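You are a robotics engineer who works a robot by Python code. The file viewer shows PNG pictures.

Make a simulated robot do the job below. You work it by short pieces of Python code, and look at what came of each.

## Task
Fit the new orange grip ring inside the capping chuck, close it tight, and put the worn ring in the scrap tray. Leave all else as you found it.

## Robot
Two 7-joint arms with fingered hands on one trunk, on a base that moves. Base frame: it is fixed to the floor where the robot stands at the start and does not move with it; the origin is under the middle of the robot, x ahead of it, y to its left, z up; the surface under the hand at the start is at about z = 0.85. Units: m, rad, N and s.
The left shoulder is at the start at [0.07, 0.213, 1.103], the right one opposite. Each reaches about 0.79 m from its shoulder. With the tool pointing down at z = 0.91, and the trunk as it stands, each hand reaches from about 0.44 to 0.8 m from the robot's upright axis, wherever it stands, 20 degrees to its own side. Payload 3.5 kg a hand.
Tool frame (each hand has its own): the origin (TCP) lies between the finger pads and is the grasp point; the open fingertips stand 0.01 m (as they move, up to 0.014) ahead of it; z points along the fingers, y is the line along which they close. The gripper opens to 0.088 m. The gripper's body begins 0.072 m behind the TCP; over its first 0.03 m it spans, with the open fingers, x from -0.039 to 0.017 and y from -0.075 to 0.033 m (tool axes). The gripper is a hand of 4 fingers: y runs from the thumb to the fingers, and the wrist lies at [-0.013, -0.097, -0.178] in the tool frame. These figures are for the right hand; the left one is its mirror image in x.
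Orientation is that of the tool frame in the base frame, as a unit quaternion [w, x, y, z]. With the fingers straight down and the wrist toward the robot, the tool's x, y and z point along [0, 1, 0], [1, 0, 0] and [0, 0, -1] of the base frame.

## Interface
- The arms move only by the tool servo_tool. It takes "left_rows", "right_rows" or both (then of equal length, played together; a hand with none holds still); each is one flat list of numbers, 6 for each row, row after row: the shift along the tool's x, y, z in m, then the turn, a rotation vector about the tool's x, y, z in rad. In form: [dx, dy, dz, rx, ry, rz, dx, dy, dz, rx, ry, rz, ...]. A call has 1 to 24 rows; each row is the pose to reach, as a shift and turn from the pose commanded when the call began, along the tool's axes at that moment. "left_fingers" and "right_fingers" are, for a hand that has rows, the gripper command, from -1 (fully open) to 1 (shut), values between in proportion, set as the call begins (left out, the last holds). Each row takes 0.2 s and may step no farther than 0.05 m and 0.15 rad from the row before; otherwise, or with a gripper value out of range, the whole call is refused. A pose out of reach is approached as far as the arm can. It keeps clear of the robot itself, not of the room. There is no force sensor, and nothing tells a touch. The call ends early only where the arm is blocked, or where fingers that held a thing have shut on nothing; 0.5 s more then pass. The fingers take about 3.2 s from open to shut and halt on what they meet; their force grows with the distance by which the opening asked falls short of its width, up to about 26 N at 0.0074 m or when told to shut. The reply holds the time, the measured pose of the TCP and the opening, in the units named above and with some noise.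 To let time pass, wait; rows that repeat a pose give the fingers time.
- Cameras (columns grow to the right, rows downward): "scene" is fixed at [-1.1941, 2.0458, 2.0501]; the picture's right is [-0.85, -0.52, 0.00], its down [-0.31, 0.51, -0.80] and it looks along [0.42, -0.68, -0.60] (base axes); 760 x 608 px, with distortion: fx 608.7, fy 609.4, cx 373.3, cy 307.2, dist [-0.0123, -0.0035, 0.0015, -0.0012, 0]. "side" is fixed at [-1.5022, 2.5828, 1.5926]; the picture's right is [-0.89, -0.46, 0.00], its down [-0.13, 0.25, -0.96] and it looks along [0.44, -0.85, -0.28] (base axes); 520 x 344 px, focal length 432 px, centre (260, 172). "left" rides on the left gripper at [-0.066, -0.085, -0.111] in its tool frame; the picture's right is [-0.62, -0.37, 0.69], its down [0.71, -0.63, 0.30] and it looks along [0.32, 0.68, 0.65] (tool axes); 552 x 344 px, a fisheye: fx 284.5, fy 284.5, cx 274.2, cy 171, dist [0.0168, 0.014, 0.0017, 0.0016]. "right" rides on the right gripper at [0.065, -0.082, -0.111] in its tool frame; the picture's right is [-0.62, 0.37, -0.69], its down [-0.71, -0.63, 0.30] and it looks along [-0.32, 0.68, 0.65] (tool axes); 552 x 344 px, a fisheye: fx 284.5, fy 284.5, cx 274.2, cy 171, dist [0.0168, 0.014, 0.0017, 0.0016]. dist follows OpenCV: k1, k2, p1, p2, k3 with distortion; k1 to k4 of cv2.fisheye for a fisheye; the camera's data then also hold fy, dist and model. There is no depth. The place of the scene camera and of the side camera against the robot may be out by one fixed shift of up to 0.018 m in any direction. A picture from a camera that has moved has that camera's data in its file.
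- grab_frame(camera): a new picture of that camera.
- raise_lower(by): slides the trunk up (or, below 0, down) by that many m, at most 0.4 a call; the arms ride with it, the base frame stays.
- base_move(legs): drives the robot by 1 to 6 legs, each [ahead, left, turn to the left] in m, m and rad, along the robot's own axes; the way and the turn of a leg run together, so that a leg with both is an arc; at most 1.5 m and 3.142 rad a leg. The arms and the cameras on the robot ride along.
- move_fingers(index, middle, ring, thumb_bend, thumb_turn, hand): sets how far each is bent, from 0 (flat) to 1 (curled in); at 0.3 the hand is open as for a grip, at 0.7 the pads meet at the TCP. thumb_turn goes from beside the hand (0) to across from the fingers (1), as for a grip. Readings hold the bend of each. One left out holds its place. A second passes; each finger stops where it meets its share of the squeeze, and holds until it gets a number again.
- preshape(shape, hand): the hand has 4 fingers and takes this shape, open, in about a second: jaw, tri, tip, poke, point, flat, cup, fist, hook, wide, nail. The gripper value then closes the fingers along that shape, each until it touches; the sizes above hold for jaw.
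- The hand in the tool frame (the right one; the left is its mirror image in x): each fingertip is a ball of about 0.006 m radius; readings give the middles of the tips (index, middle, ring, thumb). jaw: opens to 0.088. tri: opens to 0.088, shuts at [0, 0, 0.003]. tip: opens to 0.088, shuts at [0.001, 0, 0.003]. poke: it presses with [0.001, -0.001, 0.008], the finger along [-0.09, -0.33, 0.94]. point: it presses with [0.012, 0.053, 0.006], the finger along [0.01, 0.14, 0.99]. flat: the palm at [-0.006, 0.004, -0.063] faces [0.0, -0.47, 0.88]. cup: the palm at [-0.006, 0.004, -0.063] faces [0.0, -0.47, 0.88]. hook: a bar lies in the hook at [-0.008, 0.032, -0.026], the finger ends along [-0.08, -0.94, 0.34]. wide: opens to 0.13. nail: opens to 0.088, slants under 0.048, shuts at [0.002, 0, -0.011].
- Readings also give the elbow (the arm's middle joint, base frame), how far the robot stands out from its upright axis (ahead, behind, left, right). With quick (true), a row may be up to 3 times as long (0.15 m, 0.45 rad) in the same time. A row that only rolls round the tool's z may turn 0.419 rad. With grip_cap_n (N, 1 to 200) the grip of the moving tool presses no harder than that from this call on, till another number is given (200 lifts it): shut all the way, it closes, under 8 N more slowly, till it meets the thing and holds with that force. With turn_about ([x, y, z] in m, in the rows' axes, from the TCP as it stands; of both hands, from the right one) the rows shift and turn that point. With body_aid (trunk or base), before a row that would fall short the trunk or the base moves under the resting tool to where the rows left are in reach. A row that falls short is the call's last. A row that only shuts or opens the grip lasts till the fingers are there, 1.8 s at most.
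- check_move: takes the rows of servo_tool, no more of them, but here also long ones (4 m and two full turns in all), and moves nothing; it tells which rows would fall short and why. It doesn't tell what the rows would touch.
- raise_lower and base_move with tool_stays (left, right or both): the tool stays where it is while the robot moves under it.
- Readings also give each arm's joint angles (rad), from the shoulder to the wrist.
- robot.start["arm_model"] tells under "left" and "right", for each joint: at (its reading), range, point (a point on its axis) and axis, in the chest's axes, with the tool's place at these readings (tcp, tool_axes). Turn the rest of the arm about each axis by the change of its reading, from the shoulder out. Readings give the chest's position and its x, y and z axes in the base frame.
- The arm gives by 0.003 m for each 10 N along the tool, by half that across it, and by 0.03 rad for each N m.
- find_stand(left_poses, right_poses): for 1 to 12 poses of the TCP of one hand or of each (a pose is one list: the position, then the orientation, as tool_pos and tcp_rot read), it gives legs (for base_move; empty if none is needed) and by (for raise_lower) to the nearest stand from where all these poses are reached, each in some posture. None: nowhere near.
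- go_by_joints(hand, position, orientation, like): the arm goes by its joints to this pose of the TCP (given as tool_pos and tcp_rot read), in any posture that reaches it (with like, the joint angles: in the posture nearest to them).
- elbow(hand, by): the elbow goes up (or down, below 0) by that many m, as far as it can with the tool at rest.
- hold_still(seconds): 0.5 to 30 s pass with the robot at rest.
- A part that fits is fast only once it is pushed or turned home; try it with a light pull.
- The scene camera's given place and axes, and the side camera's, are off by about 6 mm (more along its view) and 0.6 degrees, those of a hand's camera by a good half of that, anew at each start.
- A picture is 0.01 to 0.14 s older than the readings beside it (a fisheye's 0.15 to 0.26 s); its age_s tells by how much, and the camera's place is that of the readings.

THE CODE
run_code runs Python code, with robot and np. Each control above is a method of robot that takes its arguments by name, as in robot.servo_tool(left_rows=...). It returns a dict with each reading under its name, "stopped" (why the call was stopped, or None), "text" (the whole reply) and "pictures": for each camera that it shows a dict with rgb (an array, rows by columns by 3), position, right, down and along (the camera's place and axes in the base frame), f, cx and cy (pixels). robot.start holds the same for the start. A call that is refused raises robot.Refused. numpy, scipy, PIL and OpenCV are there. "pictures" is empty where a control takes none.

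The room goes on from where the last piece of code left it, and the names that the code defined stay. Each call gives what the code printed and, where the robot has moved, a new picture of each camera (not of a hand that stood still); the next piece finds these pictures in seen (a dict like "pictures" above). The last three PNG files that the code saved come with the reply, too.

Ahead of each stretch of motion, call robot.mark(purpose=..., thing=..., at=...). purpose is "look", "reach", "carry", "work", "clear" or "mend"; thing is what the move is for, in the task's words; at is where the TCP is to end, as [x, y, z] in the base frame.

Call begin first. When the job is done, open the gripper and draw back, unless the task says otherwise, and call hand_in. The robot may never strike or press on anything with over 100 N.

Request:
begin()

```text
The code runs in /workdir/runs/start0.
t: 0.0
left_tool_pos: [0.316, 0.4655, 1.1035]
left_tcp_rot: [0.0, 0.707, 0.707, -0.001]
left_opening: 0.0874
left_shape: jaw
left_bend: [0.3, 0.3, 0.3, 0.3, 0.97]
left_fingertips: [[-0.0054, 0.0497, 0.0016], [0.0097, 0.0503, 0.0026], [0.0226, 0.0503, 0.0002], [-0.0001, -0.0494, 0.0016]]
left_joint angles: [2.955, 0.023, -1.391, 2.014, -1.044, -0.574, -0.555]
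left_elbow: [0.1304, 0.2475, 1.3912]
right_tool_pos: [0.563, 0.0049, 1.155]
right_tcp_rot: [0.0, 0.707, 0.707, -0.001]
right_opening: 0.0876
right_shape: jaw
right_bend: [0.3, 0.3, 0.3, 0.3, 0.97]
right_fingertips: [[0.0044, 0.0487, 0.0017], [-0.0089, 0.0498, 0.0028], [-0.0224, 0.0497, -0.0003], [0.0003, -0.0498, 0.0017]]
right_joint angles: [2.627, -0.127, 0.796, 1.204, 0.901, -0.658, -0.171]
right_elbow: [0.2289, -0.1559, 1.3475]
trunk travel left (down, up): [-0.666, 0.174]
robot x, y, heading: [-0.0026, -0.0019, 0.003]
stands out: [0.626, 0.265, 0.527, 0.271]
chest position: [0.0023, 0.0015, 1.1036]
chest axes: [[1.0, 0.0, -0.0023], [0.0, 1.0, -0.0014], [0.0023, 0.0014, 1.0]]
at 0 s; pictures: scene, right, left, side
```

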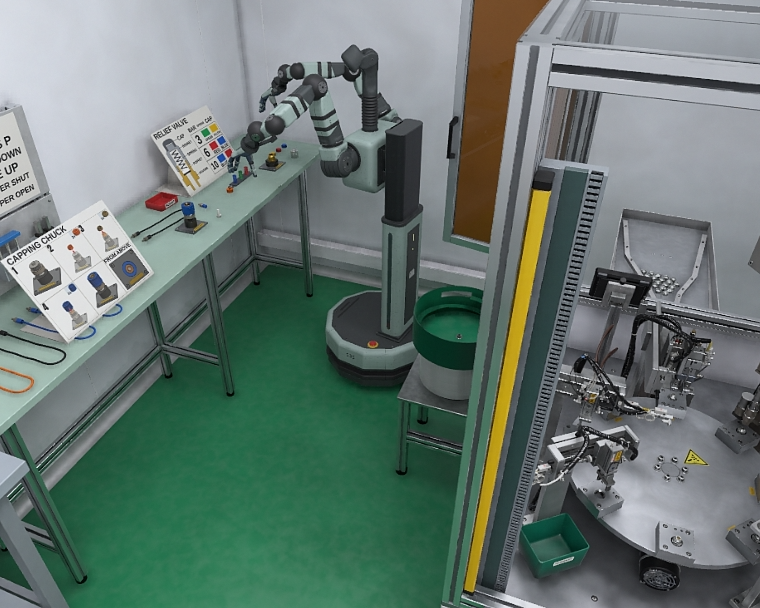

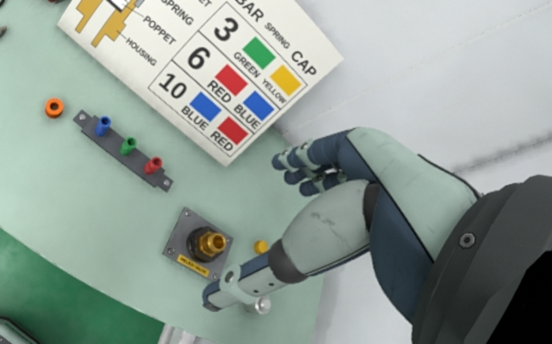

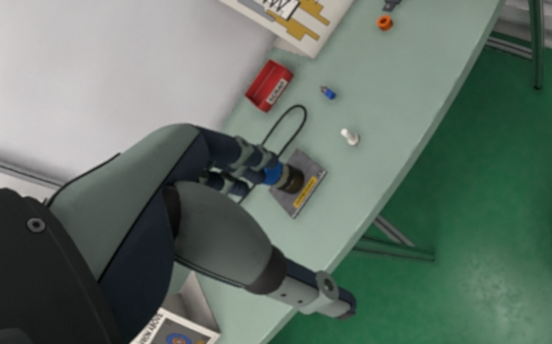

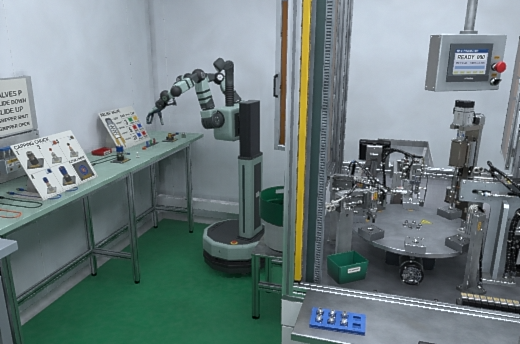

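```python
from PIL import Image
import cv2, json
P=robot.start['pictures']
print(robot.start.keys())
for k,v in P.items():
    print(k,{a:(b if a!='rgb' else b.shape) for a,b in v.items()})
def crop(p,box,s,name):
    im=Image.fromarray(p['rgb'] if isinstance(p,dict) else p).crop(box)
    im=im.resize((int(im.width*s),int(im.height*s)),Image.BICUBIC); im.save(name)
crop(P['scene'],(0,190,170,350),6,'a.png')
crop(P['scene'],(130,100,330,260),5,'b.png')
crop(P['left'],(220,0,420,230),4.5,'c.png')
print(robot.start['arm_model'])
```

```text
dict_keys(['stopped', 'text', 't', 'left_tool_pos', 'left_tcp_rot', 'left_opening', 'left_shape', 'left_bend', 'left_fingertips', 'left_joint angles', 'left_elbow', 'right_tool_pos', 'right_tcp_rot', 'right_opening', 'right_shape', 'right_bend', 'right_fingertips', 'right_joint angles', 'right_elbow', 'trunk travel left (down, up)', 'robot x, y, heading', 'stands out', 'chest position', 'chest axes', 'pictures', 'arm_model'])
scene {'position': array([-1.1941,  2.0458,  2.0501]), 'right': array([-0.8528, -0.5223,  0.    ]), 'down': array([-0.3117,  0.509 , -0.8024]), 'along': array([ 0.419 , -0.6842, -0.5968]), 'f': 608.7, 'cx': 373.3, 'cy': 307.2, 'fy': 609.4, 'dist': array([-0.0123, -0.0035,  0.0015, -0.0012,  0.    ]), 'model': 'radial', 'age_s': 0.119, 'rgb': (608, 760, 3)}
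right {'position': array([0.4793, 0.0684, 1.266 ]), 'right': array([ 0.369 , -0.6197,  0.6926]), 'down': array([-0.6311, -0.7141, -0.3028]), 'along': array([ 0.6823, -0.3255, -0.6547]), 'f': 284.5, 'cx': 274.2, 'cy': 171.0, 'fy': 284.5, 'dist': array([0.0168, 0.014 , 0.0017, 0.0016]), 'model': 'fisheye', 'age_s': 0.217, 'rgb': (344, 552, 3)}
left {'position': array([0.2303, 0.3979, 1.2157]), 'right': array([-0.3699, -0.6201, -0.6918]), 'down': array([-0.6304,  0.7146, -0.3033]), 'along': array([ 0.6825,  0.3238, -0.6553]), 'f': 284.5, 'cx': 274.2, 'cy': 171.0, 'fy': 284.5, 'dist': array([0.0168, 0.014 , 0.0017, 0.0016]), 'model': 'fisheye', 'age_s': 0.179, 'rgb': (344, 552, 3)}
side {'position': array([-1.5022,  2.5828,  1.5926]), 'right': array([-0.8897, -0.4565,  0.    ]), 'down': array([-0.127 ,  0.2476, -0.9605]), 'along': array([ 0.4385, -0.8546, -0.2782]), 'f': 432.4, 'cx': 260.0, 'cy': 172.0, 'age_s': 0.1, 'rgb': (344, 520, 3)}
{'left': {'at': [2.95502, 0.02199, -1.39033, 2.01481, -1.04406, -0.57439, -0.55536], 'range': [[-1.15192, 2.96706], [-0.40143, 2.56563], [-2.56563, 2.56563], [0.03491, 2.51327], [-1.46608, 1.46608], [-2.00713, 2.00713], [-3.00197, 3.00197]], 'point': [[0.0675, 0.1438, 0.0005], [0.0675, 0.2113, 0.0006], [0.0837, 0.2131, 0.0876], [0.1266, 0.2458, 0.2891], [0.1506, 0.4534, 0.21], [0.2138, 0.4742, 0.1819], [0.2471, 0.4743, 0.1381]], 'axis': [[0.0, -1.0, -0.0014], [-0.9831, -0.0003, 0.1833], [-0.1833, -0.0205, -0.9828], [-0.9678, 0.1791, 0.1767], [0.2396, 0.4411, 0.8649], [0.4201, -0.8502, 0.3173], [-0.6046, -0.0015, 0.7965]], 'slides': [False, False, False, False, False, False, False], 'tcp': [0.3114, 0.4619, 0.0044], 'tool_axes': [[0.0, 1.0, 0.0018], [1.0, 0.0, 0.0035], [0.0035, 0.0018, -1.0]]}, 'right': {'at': [2.62724, -0.12776, 0.79639, 1.20463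, 0.90007, -0.65799, -0.17052], 'range': [[-1.15192, 2.96706], [-0.40143, 2.56563], [-2.56563, 2.56563], [0.03491, 2.51327], [-1.46608, 1.46608], [-2.00713, 2.00713], [-3.00197, 3.00197]], 'point': [[0.0675, -0.147, 0.0001], [0.0675, -0.2145, 0.0], [0.1105, -0.2033, 0.0766], [0.2272, -0.1567, 0.243], [0.39, -0.0038, 0.2523], [0.4593, -0.0113, 0.233], [0.4925, -0.0112, 0.1892]], 'axis': [[0.0, -1.0, -0.0014], [0.8718, 0.0007, -0.4899], [0.4859, 0.1262, 0.8648], [-0.6668, 0.6932, 0.2735], [-0.2514, 0.1362, -0.9582], [-0.135, -0.9853, -0.1046], [0.6046, 0.0017, -0.7966]], 'slides': [False, False, False, False, False, False, False], 'tcp': [0.5568, 0.0017, 0.0555], 'tool_axes': [[-0.0002, 1.0, 0.002], [1.0, 0.0002, 0.0034], [0.0034, 0.002, -1.0]]}}
at 0 s; pictures: a.png, b.png, c.png
```

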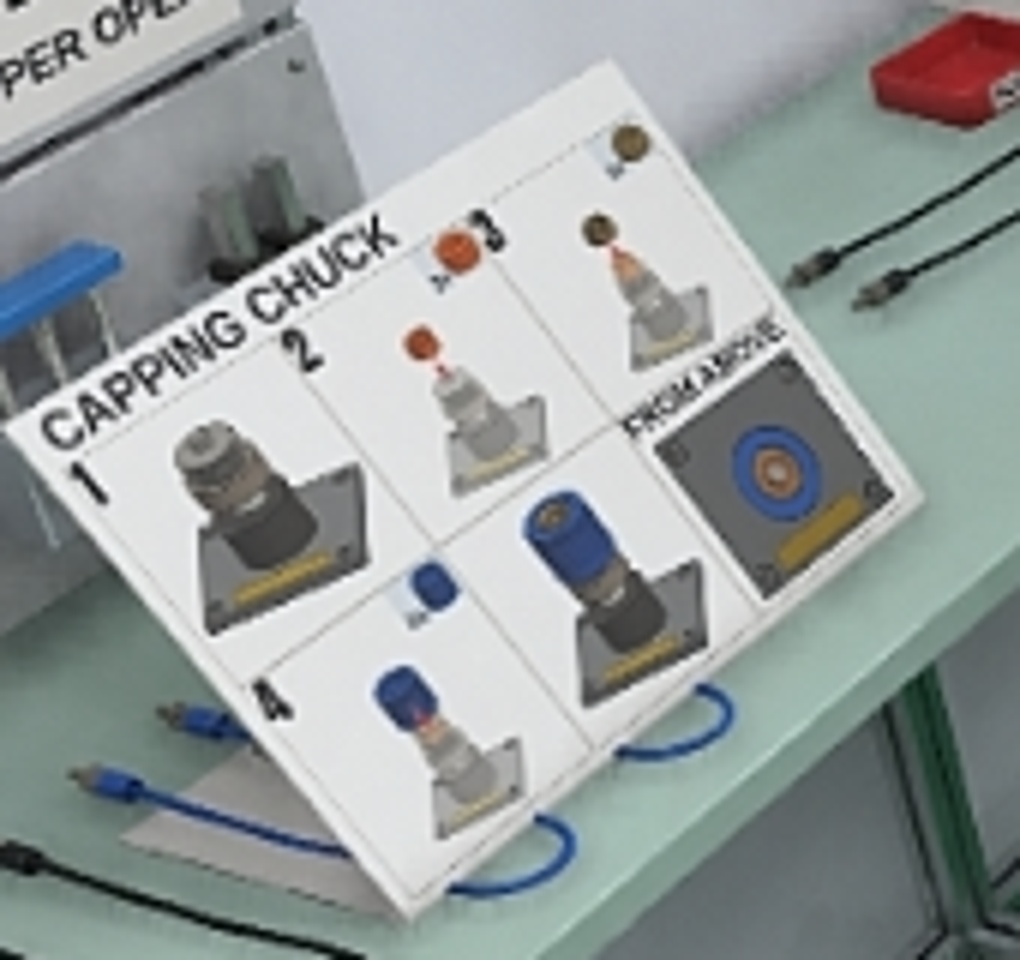

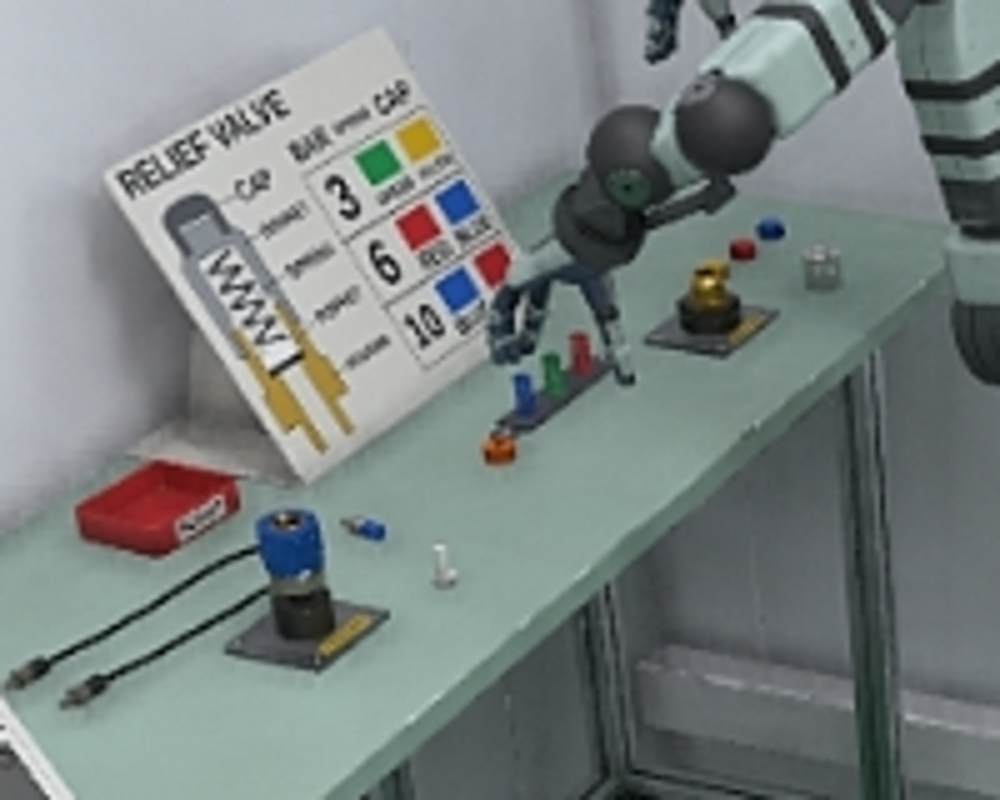

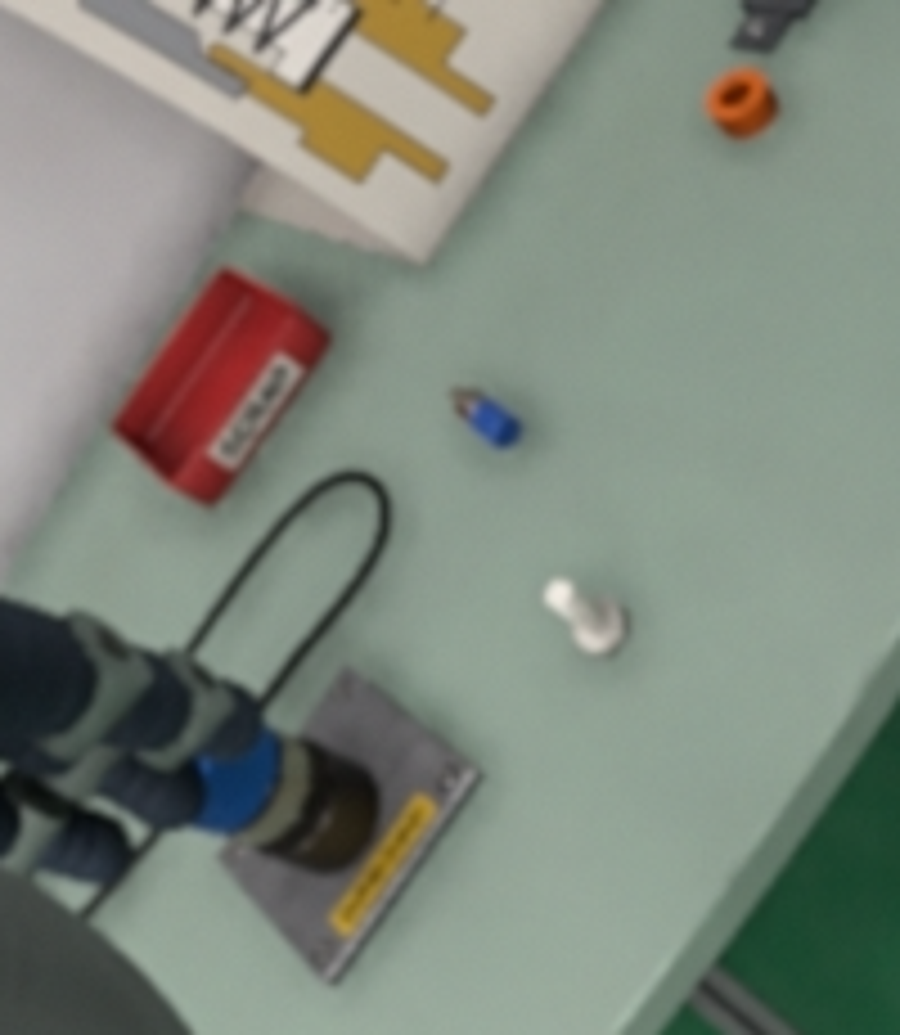

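```python
def avg(cam,n=8):
    fs=[robot.grab_frame(camera=cam) for i in range(n)]
    p=dict(fs[-1]['pictures'][cam])
    p['rgb']=np.clip(np.mean([f['pictures'][cam]['rgb'].astype(float) for f in fs],0)+0.5,0,255).astype(np.uint8)
    for k in ['position','right','down','along']:
        p[k]=np.mean([f['pictures'][cam][k] for f in fs],0)
    return p
S0=avg('scene',12); 
r=robot.grab_frame(camera='side'); print(r['text'])
D0=avg('side',12); L0=avg('left',8); R0=avg('right',8)
def sharp(a,s=1.0,k=1.0):
    b=cv2.GaussianBlur(a.astype(np.float32),(0,0),s)
    return np.clip(a+(a-b)*k,0,255).astype(np.uint8)
# rectify the card
src=np.float32([[5/6,190+425/6],[610/6,190+60/6],[925/6,190+498/6],[410/6,190+918/6]])-0.5
H=cv2.getPerspectiveTransform(src,np.float32([[0,0],[1400,0],[1400,1000],[0,1000]]))
Image.fromarray(cv2.warpPerspective(S0['rgb'],H,(1400,1000),flags=cv2.INTER_LANCZOS4)).save('a.png')
crop(S0,(165,190,230,240),16,'b.png')
crop(D0,(80,125,170,175),12,'c.png')
```

```text
taken
at 0 s; pictures: a.png, b.png, c.png
```

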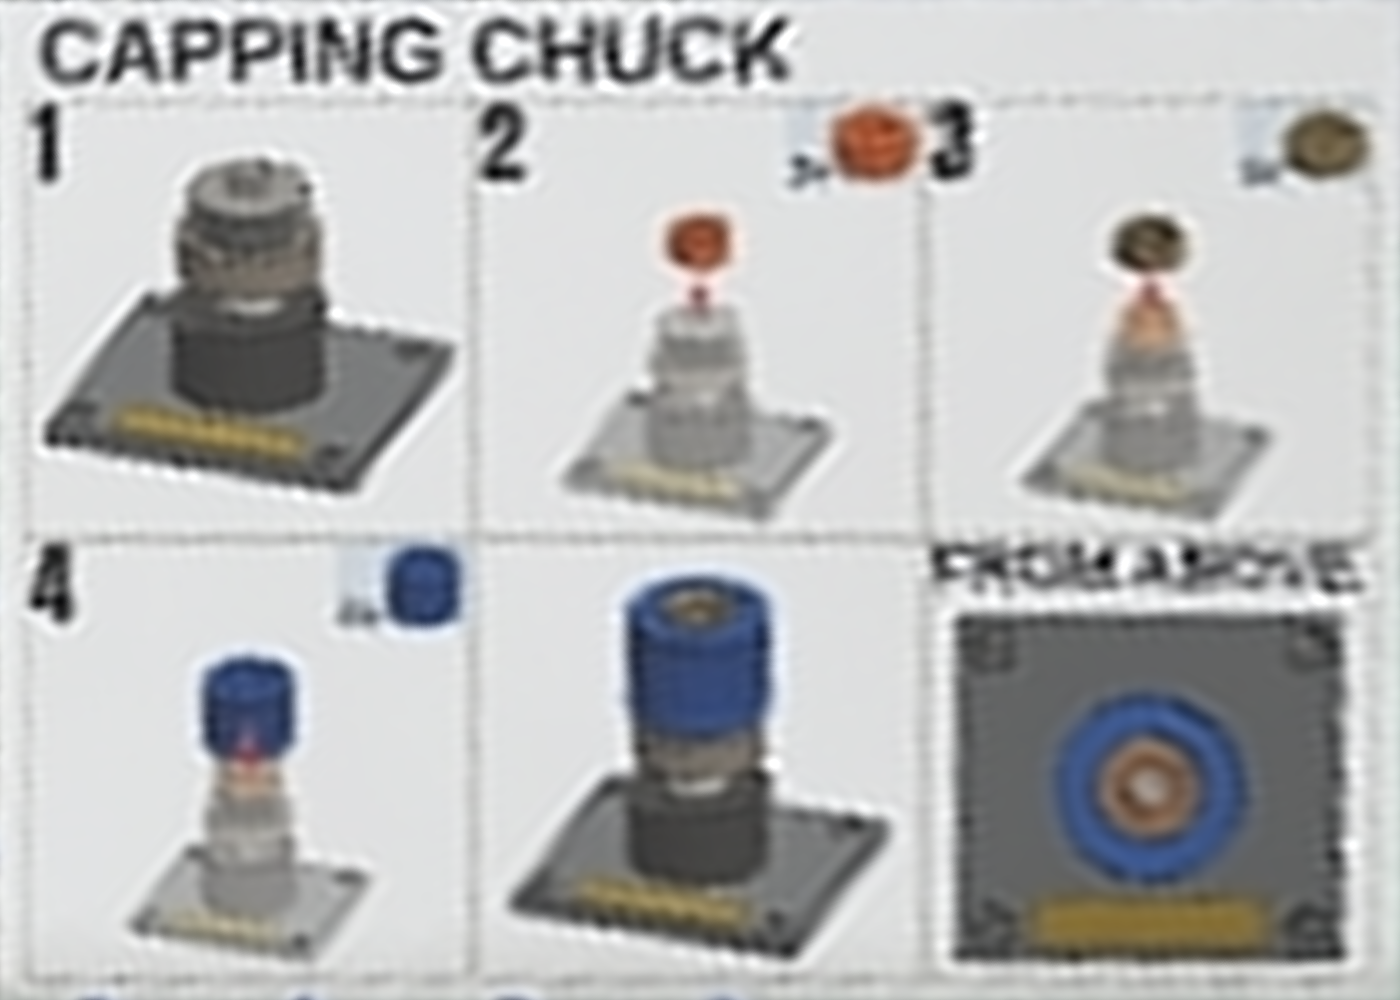

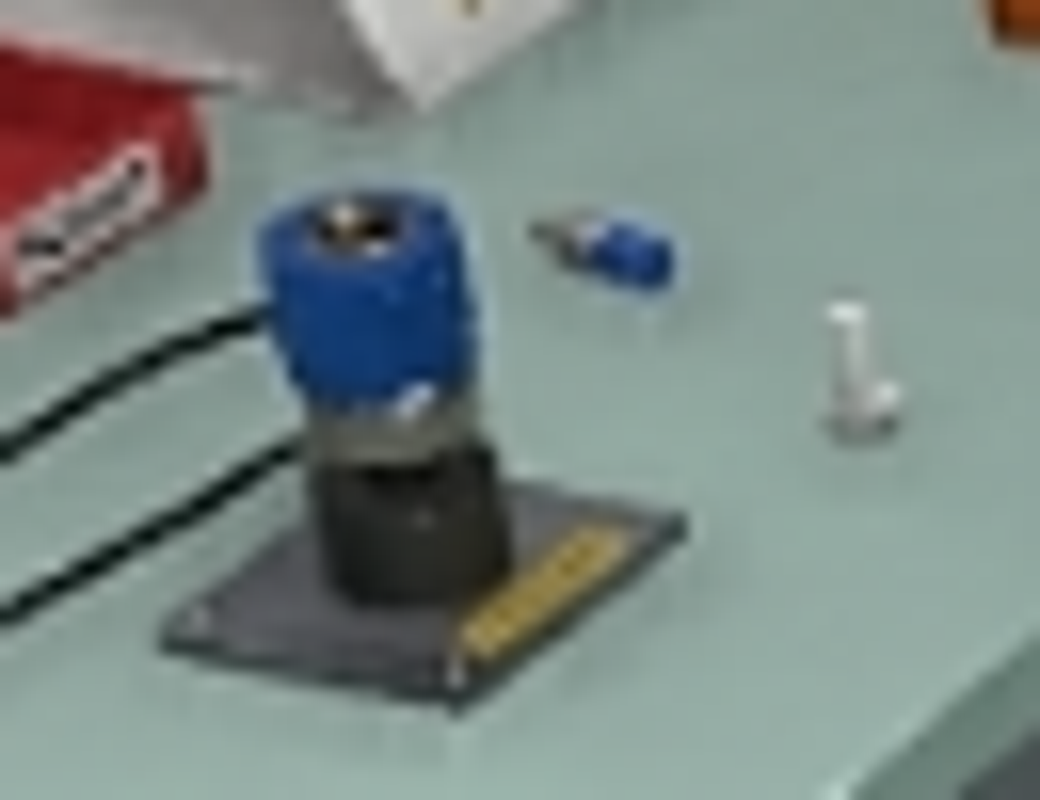

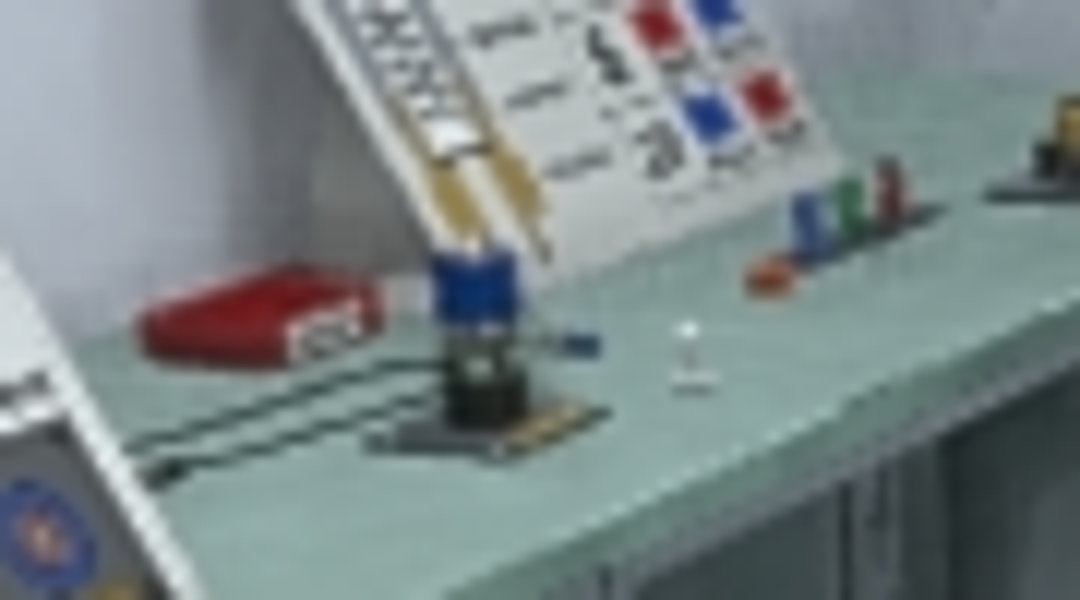

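```python
from scipy.spatial.transform import Rotation as Rot
from scipy.optimize import least_squares
np.set_printoptions(precision=4,suppress=True,linewidth=150)
def camR(p):
    M=np.array([p['right'],p['down'],p['along']],float)
    u,s,vt=np.linalg.svd(M); return u@vt
def proj(p,X):
    X=np.atleast_2d(np.array(X,float)); c=(X-p['position'])@camR(p).T
    fx=p['f']; fy=p.get('fy',fx); m=p.get('model')
    if m=='fisheye':
        r=np.hypot(c[:,0],c[:,1]); th=np.arctan2(r,c[:,2]); k=p['dist']
        td=th*(1+k[0]*th**2+k[1]*th**4+k[2]*th**6+k[3]*th**8)
        x=c[:,0]/np.maximum(r,1e-12)*td; y=c[:,1]/np.maximum(r,1e-12)*td
    else:
        x=c[:,0]/c[:,2]; y=c[:,1]/c[:,2]
        if m=='radial':
            k1,k2,p1,p2,k3=p['dist']; r2=x*x+y*y; g=1+k1*r2+k2*r2**2+k3*r2**3
            x,y=x*g+2*p1*x*y+p2*(r2+2*x*x), y*g+p1*(r2+2*y*y)+2*p2*x*y
    return np.stack([fx*x+p['cx'],fy*y+p['cy']],1)
def ray(p,uv):
    fx=p['f']; fy=p.get('fy',fx); m=p.get('model')
    x=(uv[0]-p['cx'])/fx; y=(uv[1]-p['cy'])/fy
    if m=='fisheye':
        td=np.hypot(x,y); th=td; k=p['dist']
        for i in range(30): th=td/(1+k[0]*th**2+k[1]*th**4+k[2]*th**6+k[3]*th**8)
        d=np.array([x/td*np.sin(th),y/td*np.sin(th),np.cos(th)])
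    else:
        if m=='radial':
            x,y=cv2.undistortPoints(np.array([[[x,y]]],float),np.eye(3),np.array(p['dist'],float))[0,0]
        d=np.array([x,y,1.]); d/=np.linalg.norm(d)
    return camR(p).T@d
def onz(p,uv,z):
    d=ray(p,uv); return p['position']+d*(z-p['position'][2])/d[2]
def tri(obs):
    A=np.zeros((3,3)); b=np.zeros(3)
    for p,uv in obs:
        d=ray(p,uv); M=np.eye(3)-np.outer(d,d); A+=M; b+=M@p['position']
    X=np.linalg.solve(A,b)
    return X,[round(float(np.linalg.norm(np.cross(ray(p,uv),X-p['position']))),4) for p,uv in obs]
def cp(box,s,x,y): return (box[0]+x/s-0.5,box[1]+y/s-0.5)
lb=(220,0);sb=(130,100); sb2=(165,190)
print('ring',tri([(L0,cp(lb,4.5,742,103)),(R0,(54,107))]))
print('ring',tri([(L0,cp(lb,4.5,742,103)),(S0,cp(sb,5,499,450))]))
for n,l,s in [('plate near right',(482,775),(688,520)),('plate near left',(333,980),(458,705)),('plate far left',(220,855),(160,640)),('poppet top',(560,593),(847,312)),('plug',(495,425),(635,258))]:
    print(n,tri([(L0,cp(lb,4.5,*l)),(S0,cp(sb2,16,*s))]),onz(L0,cp(lb,4.5,*l),0.855),onz(S0,cp(sb2,16,*s),0.855))
print('far right',onz(L0,cp(lb,4.5,348,668),0.855))
for l,s in [((115,428),(76,510)),((225,270),(160,462)),((305,325),(240,478)),((175,478),(155,530))]:
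    print('tray',tri([(L0,cp(lb,4.5,*l)),(S0,cp(sb,5,*s))]))
crop(L0,(235,130,345,230),10,'a.png')
crop(R0,(20,80,110,150),10,'b.png')
crop(L0,(230,40,320,130),10,'c.png')
```

```text
ring (array([0.6411, 0.2237, 0.8601]), [0.0021, 0.0021])
ring (array([0.7097, 0.1968, 0.8077]), [0.0076, 0.0076])
plate near right (array([0.5422, 0.5056, 0.8297]), [0.0091, 0.0091]) [0.5115 0.4945 0.855 ] [0.5208 0.533  0.855 ]
plate near left (array([0.5234, 0.6072, 0.8307]), [0.0083, 0.0083]) [0.4956 0.589  0.855 ] [0.5025 0.6317 0.855 ]
plate far left (array([0.6143, 0.6235, 0.8321]), [0.0053, 0.0053]) [0.5845 0.607  0.855 ] [0.5894 0.6467 0.855 ]
poppet top (array([0.5535, 0.4309, 0.8539]), [0.0081, 0.0081]) [0.5423 0.428  0.855 ] [0.5651 0.4279 0.855 ]
plug (array([0.6708, 0.3981, 0.8249]), [0.0056, 0.0056]) [0.6293 0.397  0.855 ] [0.6347 0.4343 0.855 ]
far right [0.6007 0.5116 0.855 ]
tray (array([0.8827, 0.5378, 0.8532]), [0.0009, 0.0009])
tray (array([0.9024, 0.4264, 0.8482]), [0.0003, 0.0003])
tray (array([0.8047, 0.4203, 0.85  ]), [0.0049, 0.0049])
tray (array([0.7992, 0.5263, 0.8516]), [0.0005, 0.0005])
at 0 s; pictures: a.png, b.png, c.png
```

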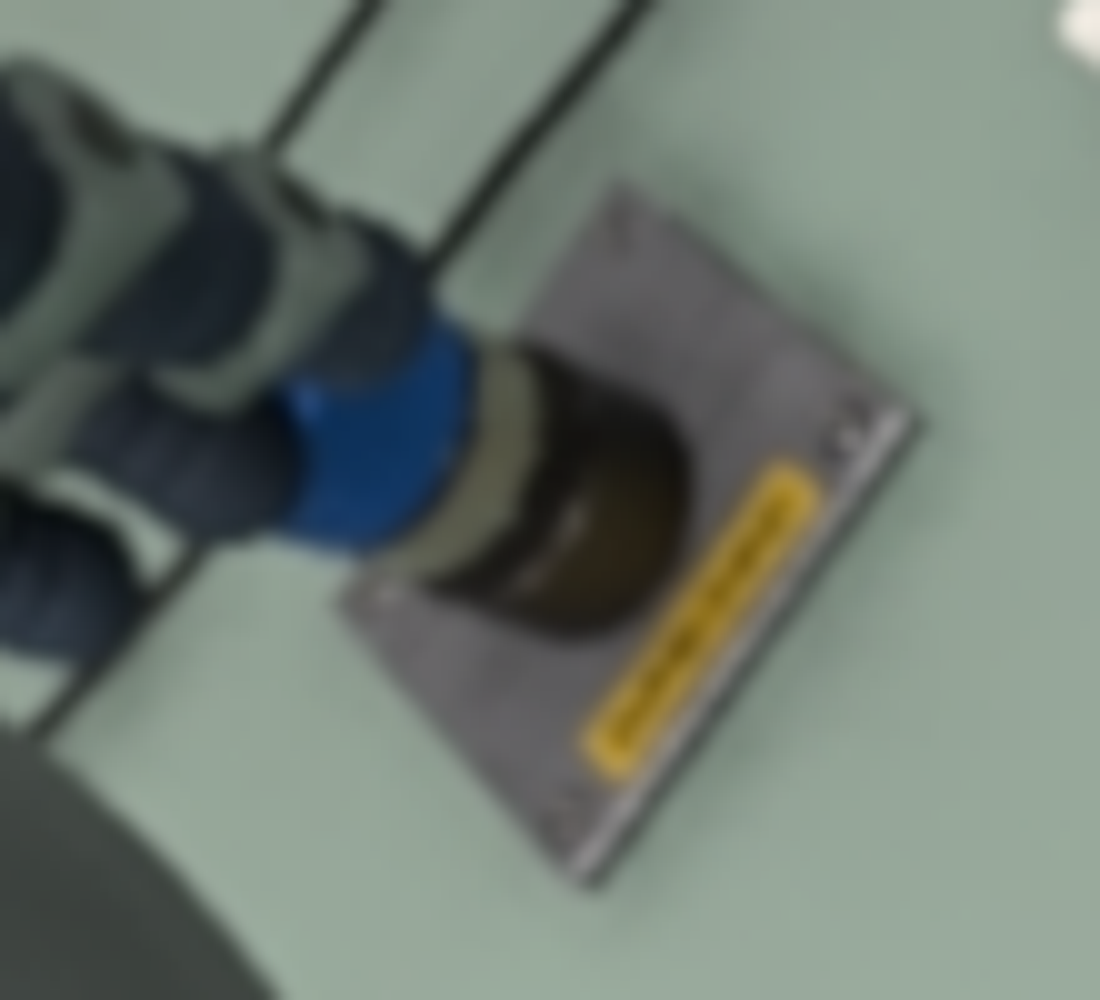

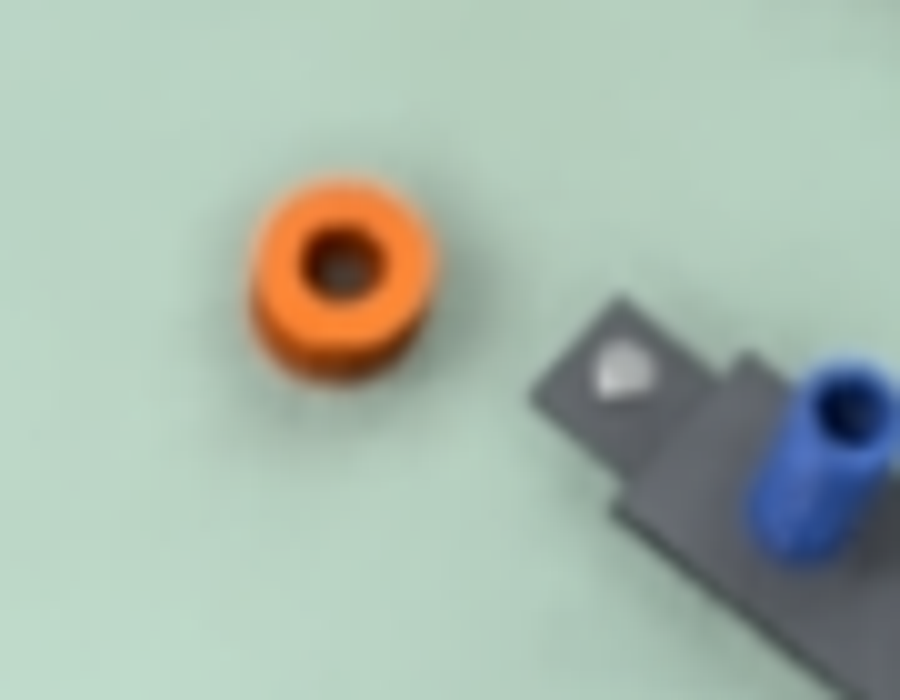

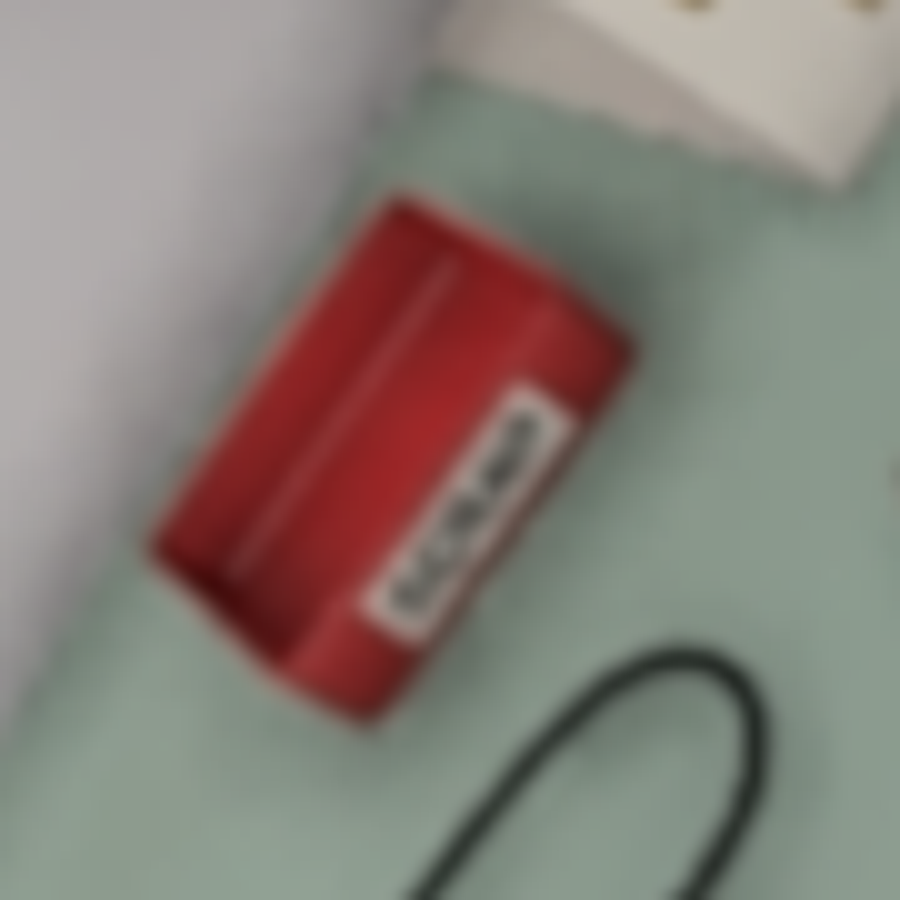

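```python
# correct the scene camera by a small rotation, from hand camera points
pts=[(onz(L0,cp(lb,4.5,*l),z),cp(b,sc,*s)) for l,z,b,sc,s in [((482,775),.853,sb2,16,(688,522)),((333,980),.853,sb2,16,(458,705)),((220,855),.855,sb2,16,(160,637)),((495,425),.856,sb2,16,(635,258)),((742,103),.858,sb,5,(499,450))]]
def adj(p,x):
    q=dict(p); M=camR(p)@Rot.from_rotvec(x[:3]).as_matrix().T
    q['right'],q['down'],q['along']=M; q['position']=p['position']+x[3:6]; return q
def res(x):
    q=adj(S0,x)
    return np.concatenate([(proj(q,X)[0]-uv)/0.7 for X,uv in pts]+[x[:3]/0.01,x[3:]/0.012])
s=least_squares(res,np.zeros(6)); print(s.x,s.fun); Sx=s.x; S0c=adj(S0,Sx)
print('table edge',[onz(L0,uv,0.85) for uv in [(500,5),(440,112),(380,203),(300,302)]])
print('table edge scene',[onz(S0c,uv,0.85) for uv in [(318,150),(205,250),(0,428)]])
print('legs',[onz(S0c,uv,0) for uv in [(230,395),(168,377),(310,296),(402,473),(422,422),(82,581)]])
for z in [0.4,0.5,0.6]: print('feeder table',z,[onz(S0c,uv,z) for uv in [(398,396),(417,355)]])
for z in [0.7,0.8,0.9]: print('bowl',z,[onz(S0c,uv,z) for uv in [(413,315),(450,287),(425,295)]])
c=np.mean([onz(L0,cp(lb,4.5,*l),0.855) for l in [(480,773),(331,978),(220,855),(348,668)]],0); print('plate centre',c)
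for z in np.arange(0.85,0.98,0.01): print(round(z,3),(proj(S0c,[c[0],c[1],z])[0]+0.5-sb2)*16, (proj(L0,[c[0],c[1],z])[0]+0.5-(235,130))*10)
d=np.linalg.norm(c-S0c['position']); print('m per zoomed px',((c-S0c['position'])@S0c['along'])/608.7/16)
print('tray',[onz(L0,cp((230,40),10,*uv),0.878) for uv in [(145,545),(397,188),(565,280),(285,675)]])
print('tray',[onz(L0,cp((230,40),10,*uv),0.85) for uv in [(638,348),(368,730)]])
print('wall',[onz(L0,cp(lb,4.5,*uv),0.85) for uv in [(5,585),(240,200)]])
print('card corner',onz(L0,cp(lb,4.5,425,265),0.85), onz(S0c,(68,343),0.85),onz(S0c,(154,273),0.85))
```

```text
[-0.0072  0.0021 -0.0071 -0.0048 -0.0078  0.0004] [ 0.1332  0.5824  0.8142 -0.2645  0.0932 -0.3344 -0.8116  0.1539 -0.1419 -0.1885 -0.7224  0.2149 -0.7091 -0.3978 -0.652   0.0356]
table edge [array([0.4726, 0.0954, 0.85  ]), array([0.4358, 0.3081, 0.85  ]), array([0.4066, 0.4611, 0.85  ]), array([0.3704, 0.6564, 0.85  ])]
table edge scene [array([ 0.5805, -0.3785,  0.85  ]), array([0.3729, 0.6576, 0.85  ]), array([0.1958, 1.6032, 0.85  ])]
legs [array([0.4468, 0.6019, 0.    ]), array([0.7905, 0.6658, 0.    ]), array([ 0.6004, -0.2557,  0.    ]), array([-0.4709,  0.5766,  0.    ]), array([-0.4107,  0.2806,  0.    ]), array([0.2657, 1.5749, 0.    ])]
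feeder table 0.4 [array([-0.4246,  0.5526,  0.4   ]), array([-0.3753,  0.3034,  0.4   ])]
feeder table 0.5 [array([-0.4715,  0.6426,  0.5   ]), array([-0.4252,  0.4084,  0.5   ])]
feeder table 0.6 [array([-0.5185,  0.7326,  0.6   ]), array([-0.4751,  0.5135,  0.6   ])]
bowl 0.7 [array([-0.4078,  0.4275,  0.7   ]), array([-0.4459,  0.1905,  0.7   ]), array([-0.3871,  0.2905,  0.7   ])]
bowl 0.8 [array([-0.4663,  0.5468,  0.8   ]), array([-0.5017,  0.3273,  0.8   ]), array([-0.4472,  0.4199,  0.8   ])]
bowl 0.9 [array([-0.5249,  0.666 ,  0.9   ]), array([-0.5574,  0.4641,  0.9   ]), array([-0.5073,  0.5493,  0.9   ])]
plate centre [0.5487 0.5506 0.855 ]
0.85 [431.7496 593.7849] [623.738  523.4463]
0.86 [425.0152 558.7819] [587.5696 507.7107]
0.87 [418.2494 523.6123] [550.367  491.5239]
0.88 [411.4519 488.275 ] [512.1001 474.8728]
0.89 [404.6226 452.7688] [472.7391 457.7441]
0.9 [397.7611 417.0926] [432.2539 440.1248]
0.91 [390.8673 381.2451] [390.6151 422.0019]
0.92 [383.941  345.2252] [347.7936 403.3626]
0.93 [376.982  309.0317] [303.7613 384.1944]
0.94 [369.9899 272.6634] [258.4908 364.4855]
0.95 [362.9647 236.119 ] [211.9563 344.2243]
0.96 [355.9061 199.3972] [164.1332 323.4   ]
0.97 [348.8138 162.497 ] [114.999  302.0026]
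m per zoomed px 0.0002524547446576726
tray [array([0.8425, 0.5293, 0.878 ]), array([0.8534, 0.4224, 0.878 ]), array([0.7671, 0.413 , 0.878 ]), array([0.7551, 0.5193, 0.878 ])]
tray [array([0.7696, 0.4151, 0.85  ]), array([0.7568, 0.5208, 0.85  ])]
wall [array([0.879 , 0.6557, 0.85  ]), array([0.9406, 0.3881, 0.85  ])]
card corner [0.7477 0.3588 0.85  ] [0.3421 1.2858 0.85  ] [0.4163 0.8712 0.85  ]
at 0 s; pictures: none, as the robot has not moved
```

```python
AM=robot.start['arm_model']
def fk(side,q,full=False):
    m=AM[side]; R=np.eye(3); t=np.zeros(3); Ps=[];As=[]
    for i in range(7):
        a=np.array(m['axis'][i]); a=a/np.linalg.norm(a); p=np.array(m['point'][i])
        Ps.append(R@p+t); As.append(R@a)
        Ri=cv2.Rodrigues(a*(q[i]-m['at'][i]))[0]
        t=t+R@(p-Ri@p); R=R@Ri
    T=R@np.array(m['tool_axes']).T; P=R@np.array(m['tcp'])+t
    return (P,T,np.array(Ps),np.array(As)) if full else (P,T)
RD=np.array([[0,1,0],[1,0,0],[0,0,-1.]]).T
def Rz(a): return Rot.from_rotvec([0,0,a]).as_matrix()
def Ry(deg): return Rz(np.radians(deg))@RD
def q2R(q): return Rot.from_quat([q[1],q[2],q[3],q[0]]).as_matrix()
def R2q(R): x=Rot.from_matrix(R).as_quat(); return [x[3],x[0],x[1],x[2]]
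def rows_from(p0,R0_,poses):
    out=[]
    for p,R in poses:
        out+=list(R0_.T@(np.array(p)-p0))+list(Rot.from_matrix(R0_.T@R).as_rotvec())
    return [float(x) for x in out]
st=robot.start
pl=np.array(st['left_tool_pos']); Rl=q2R(st['left_tcp_rot'])
r=robot.check_move(left_rows=rows_from(pl,Rl,[([0.549,0.55,0.935],Ry(a)) for a in range(0,171,10)])); print(r)
r=robot.check_move(left_rows=rows_from(pl,Rl,[([0.549,0.55,0.935],Ry(-a)) for a in range(0,171,10)])); print(r['text'])
print(onz(S0c,(326,335),0.15),onz(S0c,(330,315),0.2),onz(S0c,(345,300),0.2))
```

```text
{'stopped': None, 'text': 'left hand would fall short: row 15, 16, 17, 18 (row 15: the arm is stretched; short by 0.002 m and 0.122 rad; no clear posture reaches the last pose from here; it does with the base 0.2 m ahead and 0.0 to the left; with body_aid the robot looks for a place from which the rows are in reach)\nleft fingertips at the last pose, as now bent (base frame): [[0.501, 0.562, 0.935], [0.498, 0.548, 0.934], [0.495, 0.535, 0.937], [0.598, 0.54, 0.936]]', 'left hand would fall short': 'row 15, 16, 17, 18 (row 15: the arm is stretched; short by 0.002 m and 0.122 rad; no clear posture reaches the last pose from here; it does with the base 0.2 m ahead and 0.0 to the left; with body_aid the robot looks for a place from which the rows are in reach)', 'left fingertips at the last pose, as now bent (base frame)': [[0.501, 0.562, 0.935], [0.498, 0.548, 0.934], [0.495, 0.535, 0.937], [0.598, 0.54, 0.936]], 'pictures': {}}
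left hand would fall short: row 7, 8, 9, 10, 11, 12, 13, 14, 15, 16, 17, 18 (row 7: the arm is stretched; short by 0.001 m and 0.209 rad; no clear posture reaches the last pose from here; it does with the base 0.2 m ahead and 0.0 to the left; with body_aid the robot looks for a place from which the rows are in reach)
left fingertips at the last pose, as now bent (base frame): [[0.499, 0.545, 0.935], [0.501, 0.531, 0.934], [0.503, 0.517, 0.937], [0.598, 0.557, 0.936]]
[0.205  0.1422 0.15  ] [0.2419 0.0499 0.2   ] [ 0.2485 -0.0979  0.2   ]
at 0 s; pictures: scene, side
```

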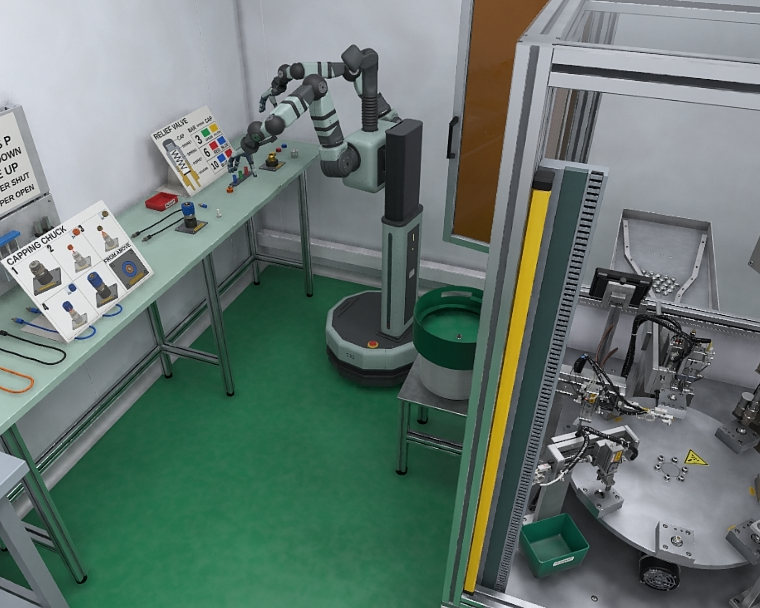

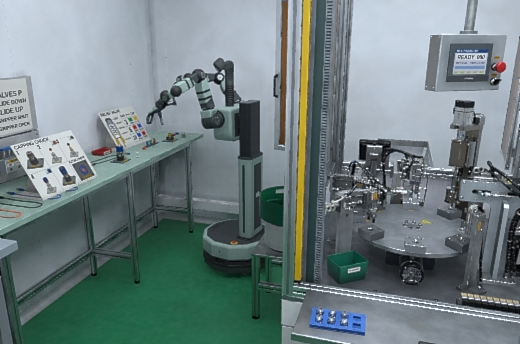

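```python
import re,time
pr=np.array(st['right_tool_pos']); Rr=q2R(st['right_tcp_rot'])
def chk(side,p0,R0_,poses):
    r=robot.check_move(**{side+'_rows':rows_from(p0,R0_,poses)})
    return r.get(side+' hand would fall short',None) or r['text'].split('\n')[0]
t0=time.time()
for P_ in [(0.54,0.14,0.935),(0.5,0.1,0.935),(0.54,0.05,0.935),(0.54,0.14,0.835),(0.5,0.1,0.835)]:
    a=chk('left',pl,Rl,[(P_,Ry(a)) for a in range(0,231,10)])
    b=chk('left',pl,Rl,[(P_,Ry(-a)) for a in range(0,231,10)])
    print(P_,'\n  +',a[a.find('('):][:110],'\n  -',b[b.find('('):][:110],time.time()-t0)
for P_ in [(0.54,0.14,0.93),(0.776,0.02,0.89),(0.74,-0.02,0.89),(0.571,-0.194,0.86)]:
    for y in [0,30,60]:
        print(P_,y,chk('right',pr,Rr,[(P_,Ry(y))])[:160])
```

```text
(0.54, 0.14, 0.935) 
  + (row 1: the arm would meet the robot's body; short by 0.24 m and 0.0 rad; another posture of the arm reaches t 
  - (row 1: the arm would meet the robot's body; short by 0.24 m and 0.0 rad; another posture of the arm reaches t 2.783301830291748
(0.5, 0.1, 0.935) 
  + (row 1: the arm would meet the robot's body; short by 0.281 m and 0.0 rad; another posture of the arm reaches  
  - (row 1: the arm would meet the robot's body; short by 0.281 m and 0.0 rad; another posture of the arm reaches  5.588038921356201
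(0.54, 0.05, 0.935) 
  + (row 1: the arm would meet the robot's body; short by 0.342 m and 0.0 rad; another posture of the arm reaches  
  - (row 1: the arm would meet the robot's body; short by 0.342 m and 0.0 rad; the last pose is in reach with the  8.466319799423218
(0.54, 0.14, 0.835) 
  + (row 1: the arm would meet the robot's body; short by 0.215 m and 0.0 rad; another posture of the arm reaches  
  - (row 1: the arm would meet the robot's body; short by 0.215 m and 0.0 rad; another posture of the arm reaches  12.022358655929565
(0.5, 0.1, 0.835) 
  + (row 1: the arm would meet the robot's body; short by 0.292 m and 0.0 rad; another posture of the arm reaches  
  - (row 1: the arm would meet the robot's body; short by 0.292 m and 0.0 rad; another posture of the arm reaches  14.448524713516235
(0.54, 0.14, 0.93) 0 row 1 (row 1: the arm would meet the robot's body; short by 0.021 m and 0.0 rad; another posture of the arm reaches the last pose; with body_aid the robot looks
(0.54, 0.14, 0.93) 30 every row is in reach
(0.54, 0.14, 0.93) 60 every row is in reach
(0.776, 0.02, 0.89) 0 row 1 (row 1: the arm would meet the robot's body; short by 0.118 m and 0.0 rad; no clear posture reaches the last pose from here; it does with the base 0.2 m a
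(0.776, 0.02, 0.89) 30 row 1 (row 1: the arm is stretched; short by 0.092 m and 0.14 rad; no clear posture reaches the last pose from here; it does with the base 0.2 m ahead and 0.0 t
(0.776, 0.02, 0.89) 60 row 1 (row 1: the arm is stretched; short by 0.113 m and 0.349 rad; no clear posture reaches the last pose from here; it does with the base 0.2 m ahead and 0.0 
(0.74, -0.02, 0.89) 0 row 1 (row 1: the arm is stretched; short by 0.017 m and 0.0 rad; no clear posture reaches the last pose from here; it does with the base 0.1 m ahead and 0.0 to
(0.74, -0.02, 0.89) 30 row 1 (row 1: the arm is stretched; short by 0.024 m and 0.035 rad; no clear posture reaches the last pose from here; it does with the base 0.1 m ahead and 0.0 
(0.74, -0.02, 0.89) 60 row 1 (row 1: the arm is stretched; short by 0.062 m and 0.209 rad; no clear posture reaches the last pose from here; it does with the base 0.1 m ahead and 0.0 
(0.571, -0.194, 0.86) 0 every row is in reach
(0.571, -0.194, 0.86) 30 every row is in reach
(0.571, -0.194, 0.86) 60 every row is in reach
at 0 s; pictures: scene, side
```

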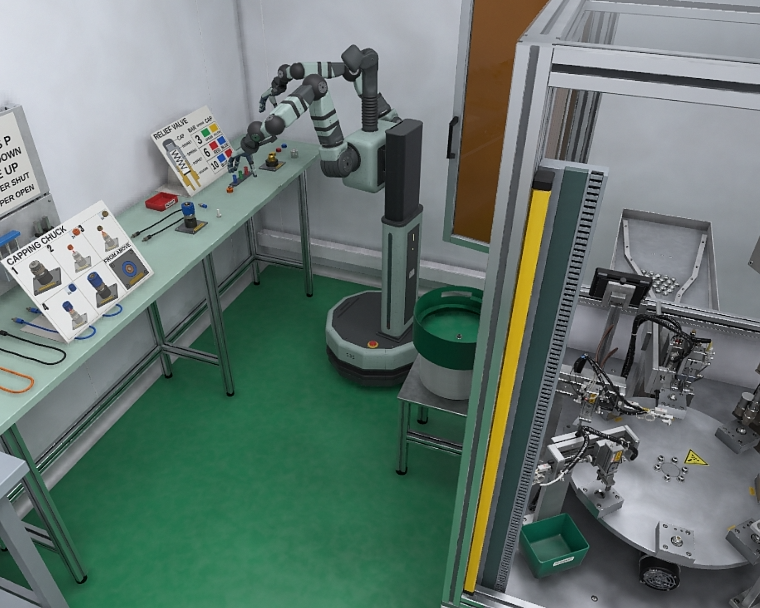

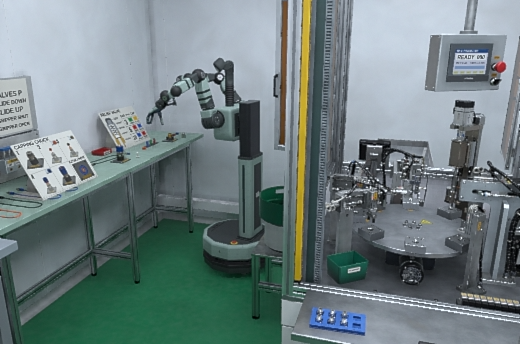

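```python
def short(a):
    m=re.search(r'\((row \d+): ([^;]*);',a); return (m.group(1)+' '+m.group(2)) if m else a[:30]
for P_ in [(0.54,-0.14,0.935),(0.47,-0.084,0.935),(0.48,-0.14,0.935),(0.54,-0.14,0.835),(0.47,-0.084,0.835),(0.48,-0.14,0.835),(0.47,-0.084,0.785)]:
    a=chk('right',pr,Rr,[(P_,Ry(a)) for a in range(20,231,10)])
    b=chk('right',pr,Rr,[(P_,Ry(-a)) for a in range(-20,201,10)])
    print(P_,' +(20..)',short(a),' | -(20..)',short(b))
for P_ in [(0.47,0.084,0.93),(0.706,-0.04,0.885),(0.69,-0.05,0.885),(0.5,-0.254,0.86),(0.47,0.084,0.83),(0.69,-0.05,0.785),(0.5,-0.254,0.76)]:
    print(P_,[ (y,short(chk('right',pr,Rr,[(P_,Ry(y))]))) for y in [0,20,45,70]])
```

```text
(0.54, -0.14, 0.935)  +(20..) row 18 the arm would meet the robot's body  | -(20..) row 13 the arm would meet the robot's body
(0.47, -0.084, 0.935)  +(20..) row 18 the arm would meet the robot's body  | -(20..) row 13 the arm would meet the robot's body
(0.48, -0.14, 0.935)  +(20..) row 18 the arm would meet the robot's body  | -(20..) row 15 the arm would meet the robot's body
(0.54, -0.14, 0.835)  +(20..) row 18 joint 2, 5 at its end (1 is at the shoulder)  | -(20..) row 14 joint 2, 5 at its end (1 is at the shoulder)
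(0.47, -0.084, 0.835)  +(20..) row 18 the arm would meet the robot's body  | -(20..) row 14 the arm would meet the robot's body
(0.48, -0.14, 0.835)  +(20..) every row is in reach  | -(20..) every row is in reach
(0.47, -0.084, 0.785)  +(20..) row 18 joint 2, 5 at its end (1 is at the shoulder)  | -(20..) row 15 joint 2, 5 at its end (1 is at the shoulder)
(0.47, 0.084, 0.93) [(0, 'every row is in reach'), (20, 'every row is in reach'), (45, 'every row is in reach'), (70, 'every row is in reach')]
(0.706, -0.04, 0.885) [(0, 'every row is in reach'), (20, 'every row is in reach'), (45, 'every row is in reach'), (70, 'row 1 the arm is stretched')]
(0.69, -0.05, 0.885) [(0, 'every row is in reach'), (20, 'every row is in reach'), (45, 'every row is in reach'), (70, 'row 1 the arm is stretched')]
(0.5, -0.254, 0.86) [(0, 'every row is in reach'), (20, 'every row is in reach'), (45, 'every row is in reach'), (70, 'every row is in reach')]
(0.47, 0.084, 0.83) [(0, 'every row is in reach'), (20, 'every row is in reach'), (45, 'every row is in reach'), (70, 'every row is in reach')]
(0.69, -0.05, 0.785) [(0, 'every row is in reach'), (20, 'every row is in reach'), (45, 'every row is in reach'), (70, 'row 1 the arm is stretched')]
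(0.5, -0.254, 0.76) [(0, 'every row is in reach'), (20, 'every row is in reach'), (45, 'every row is in reach'), (70, 'every row is in reach')]
at 0 s; pictures: scene, side
```

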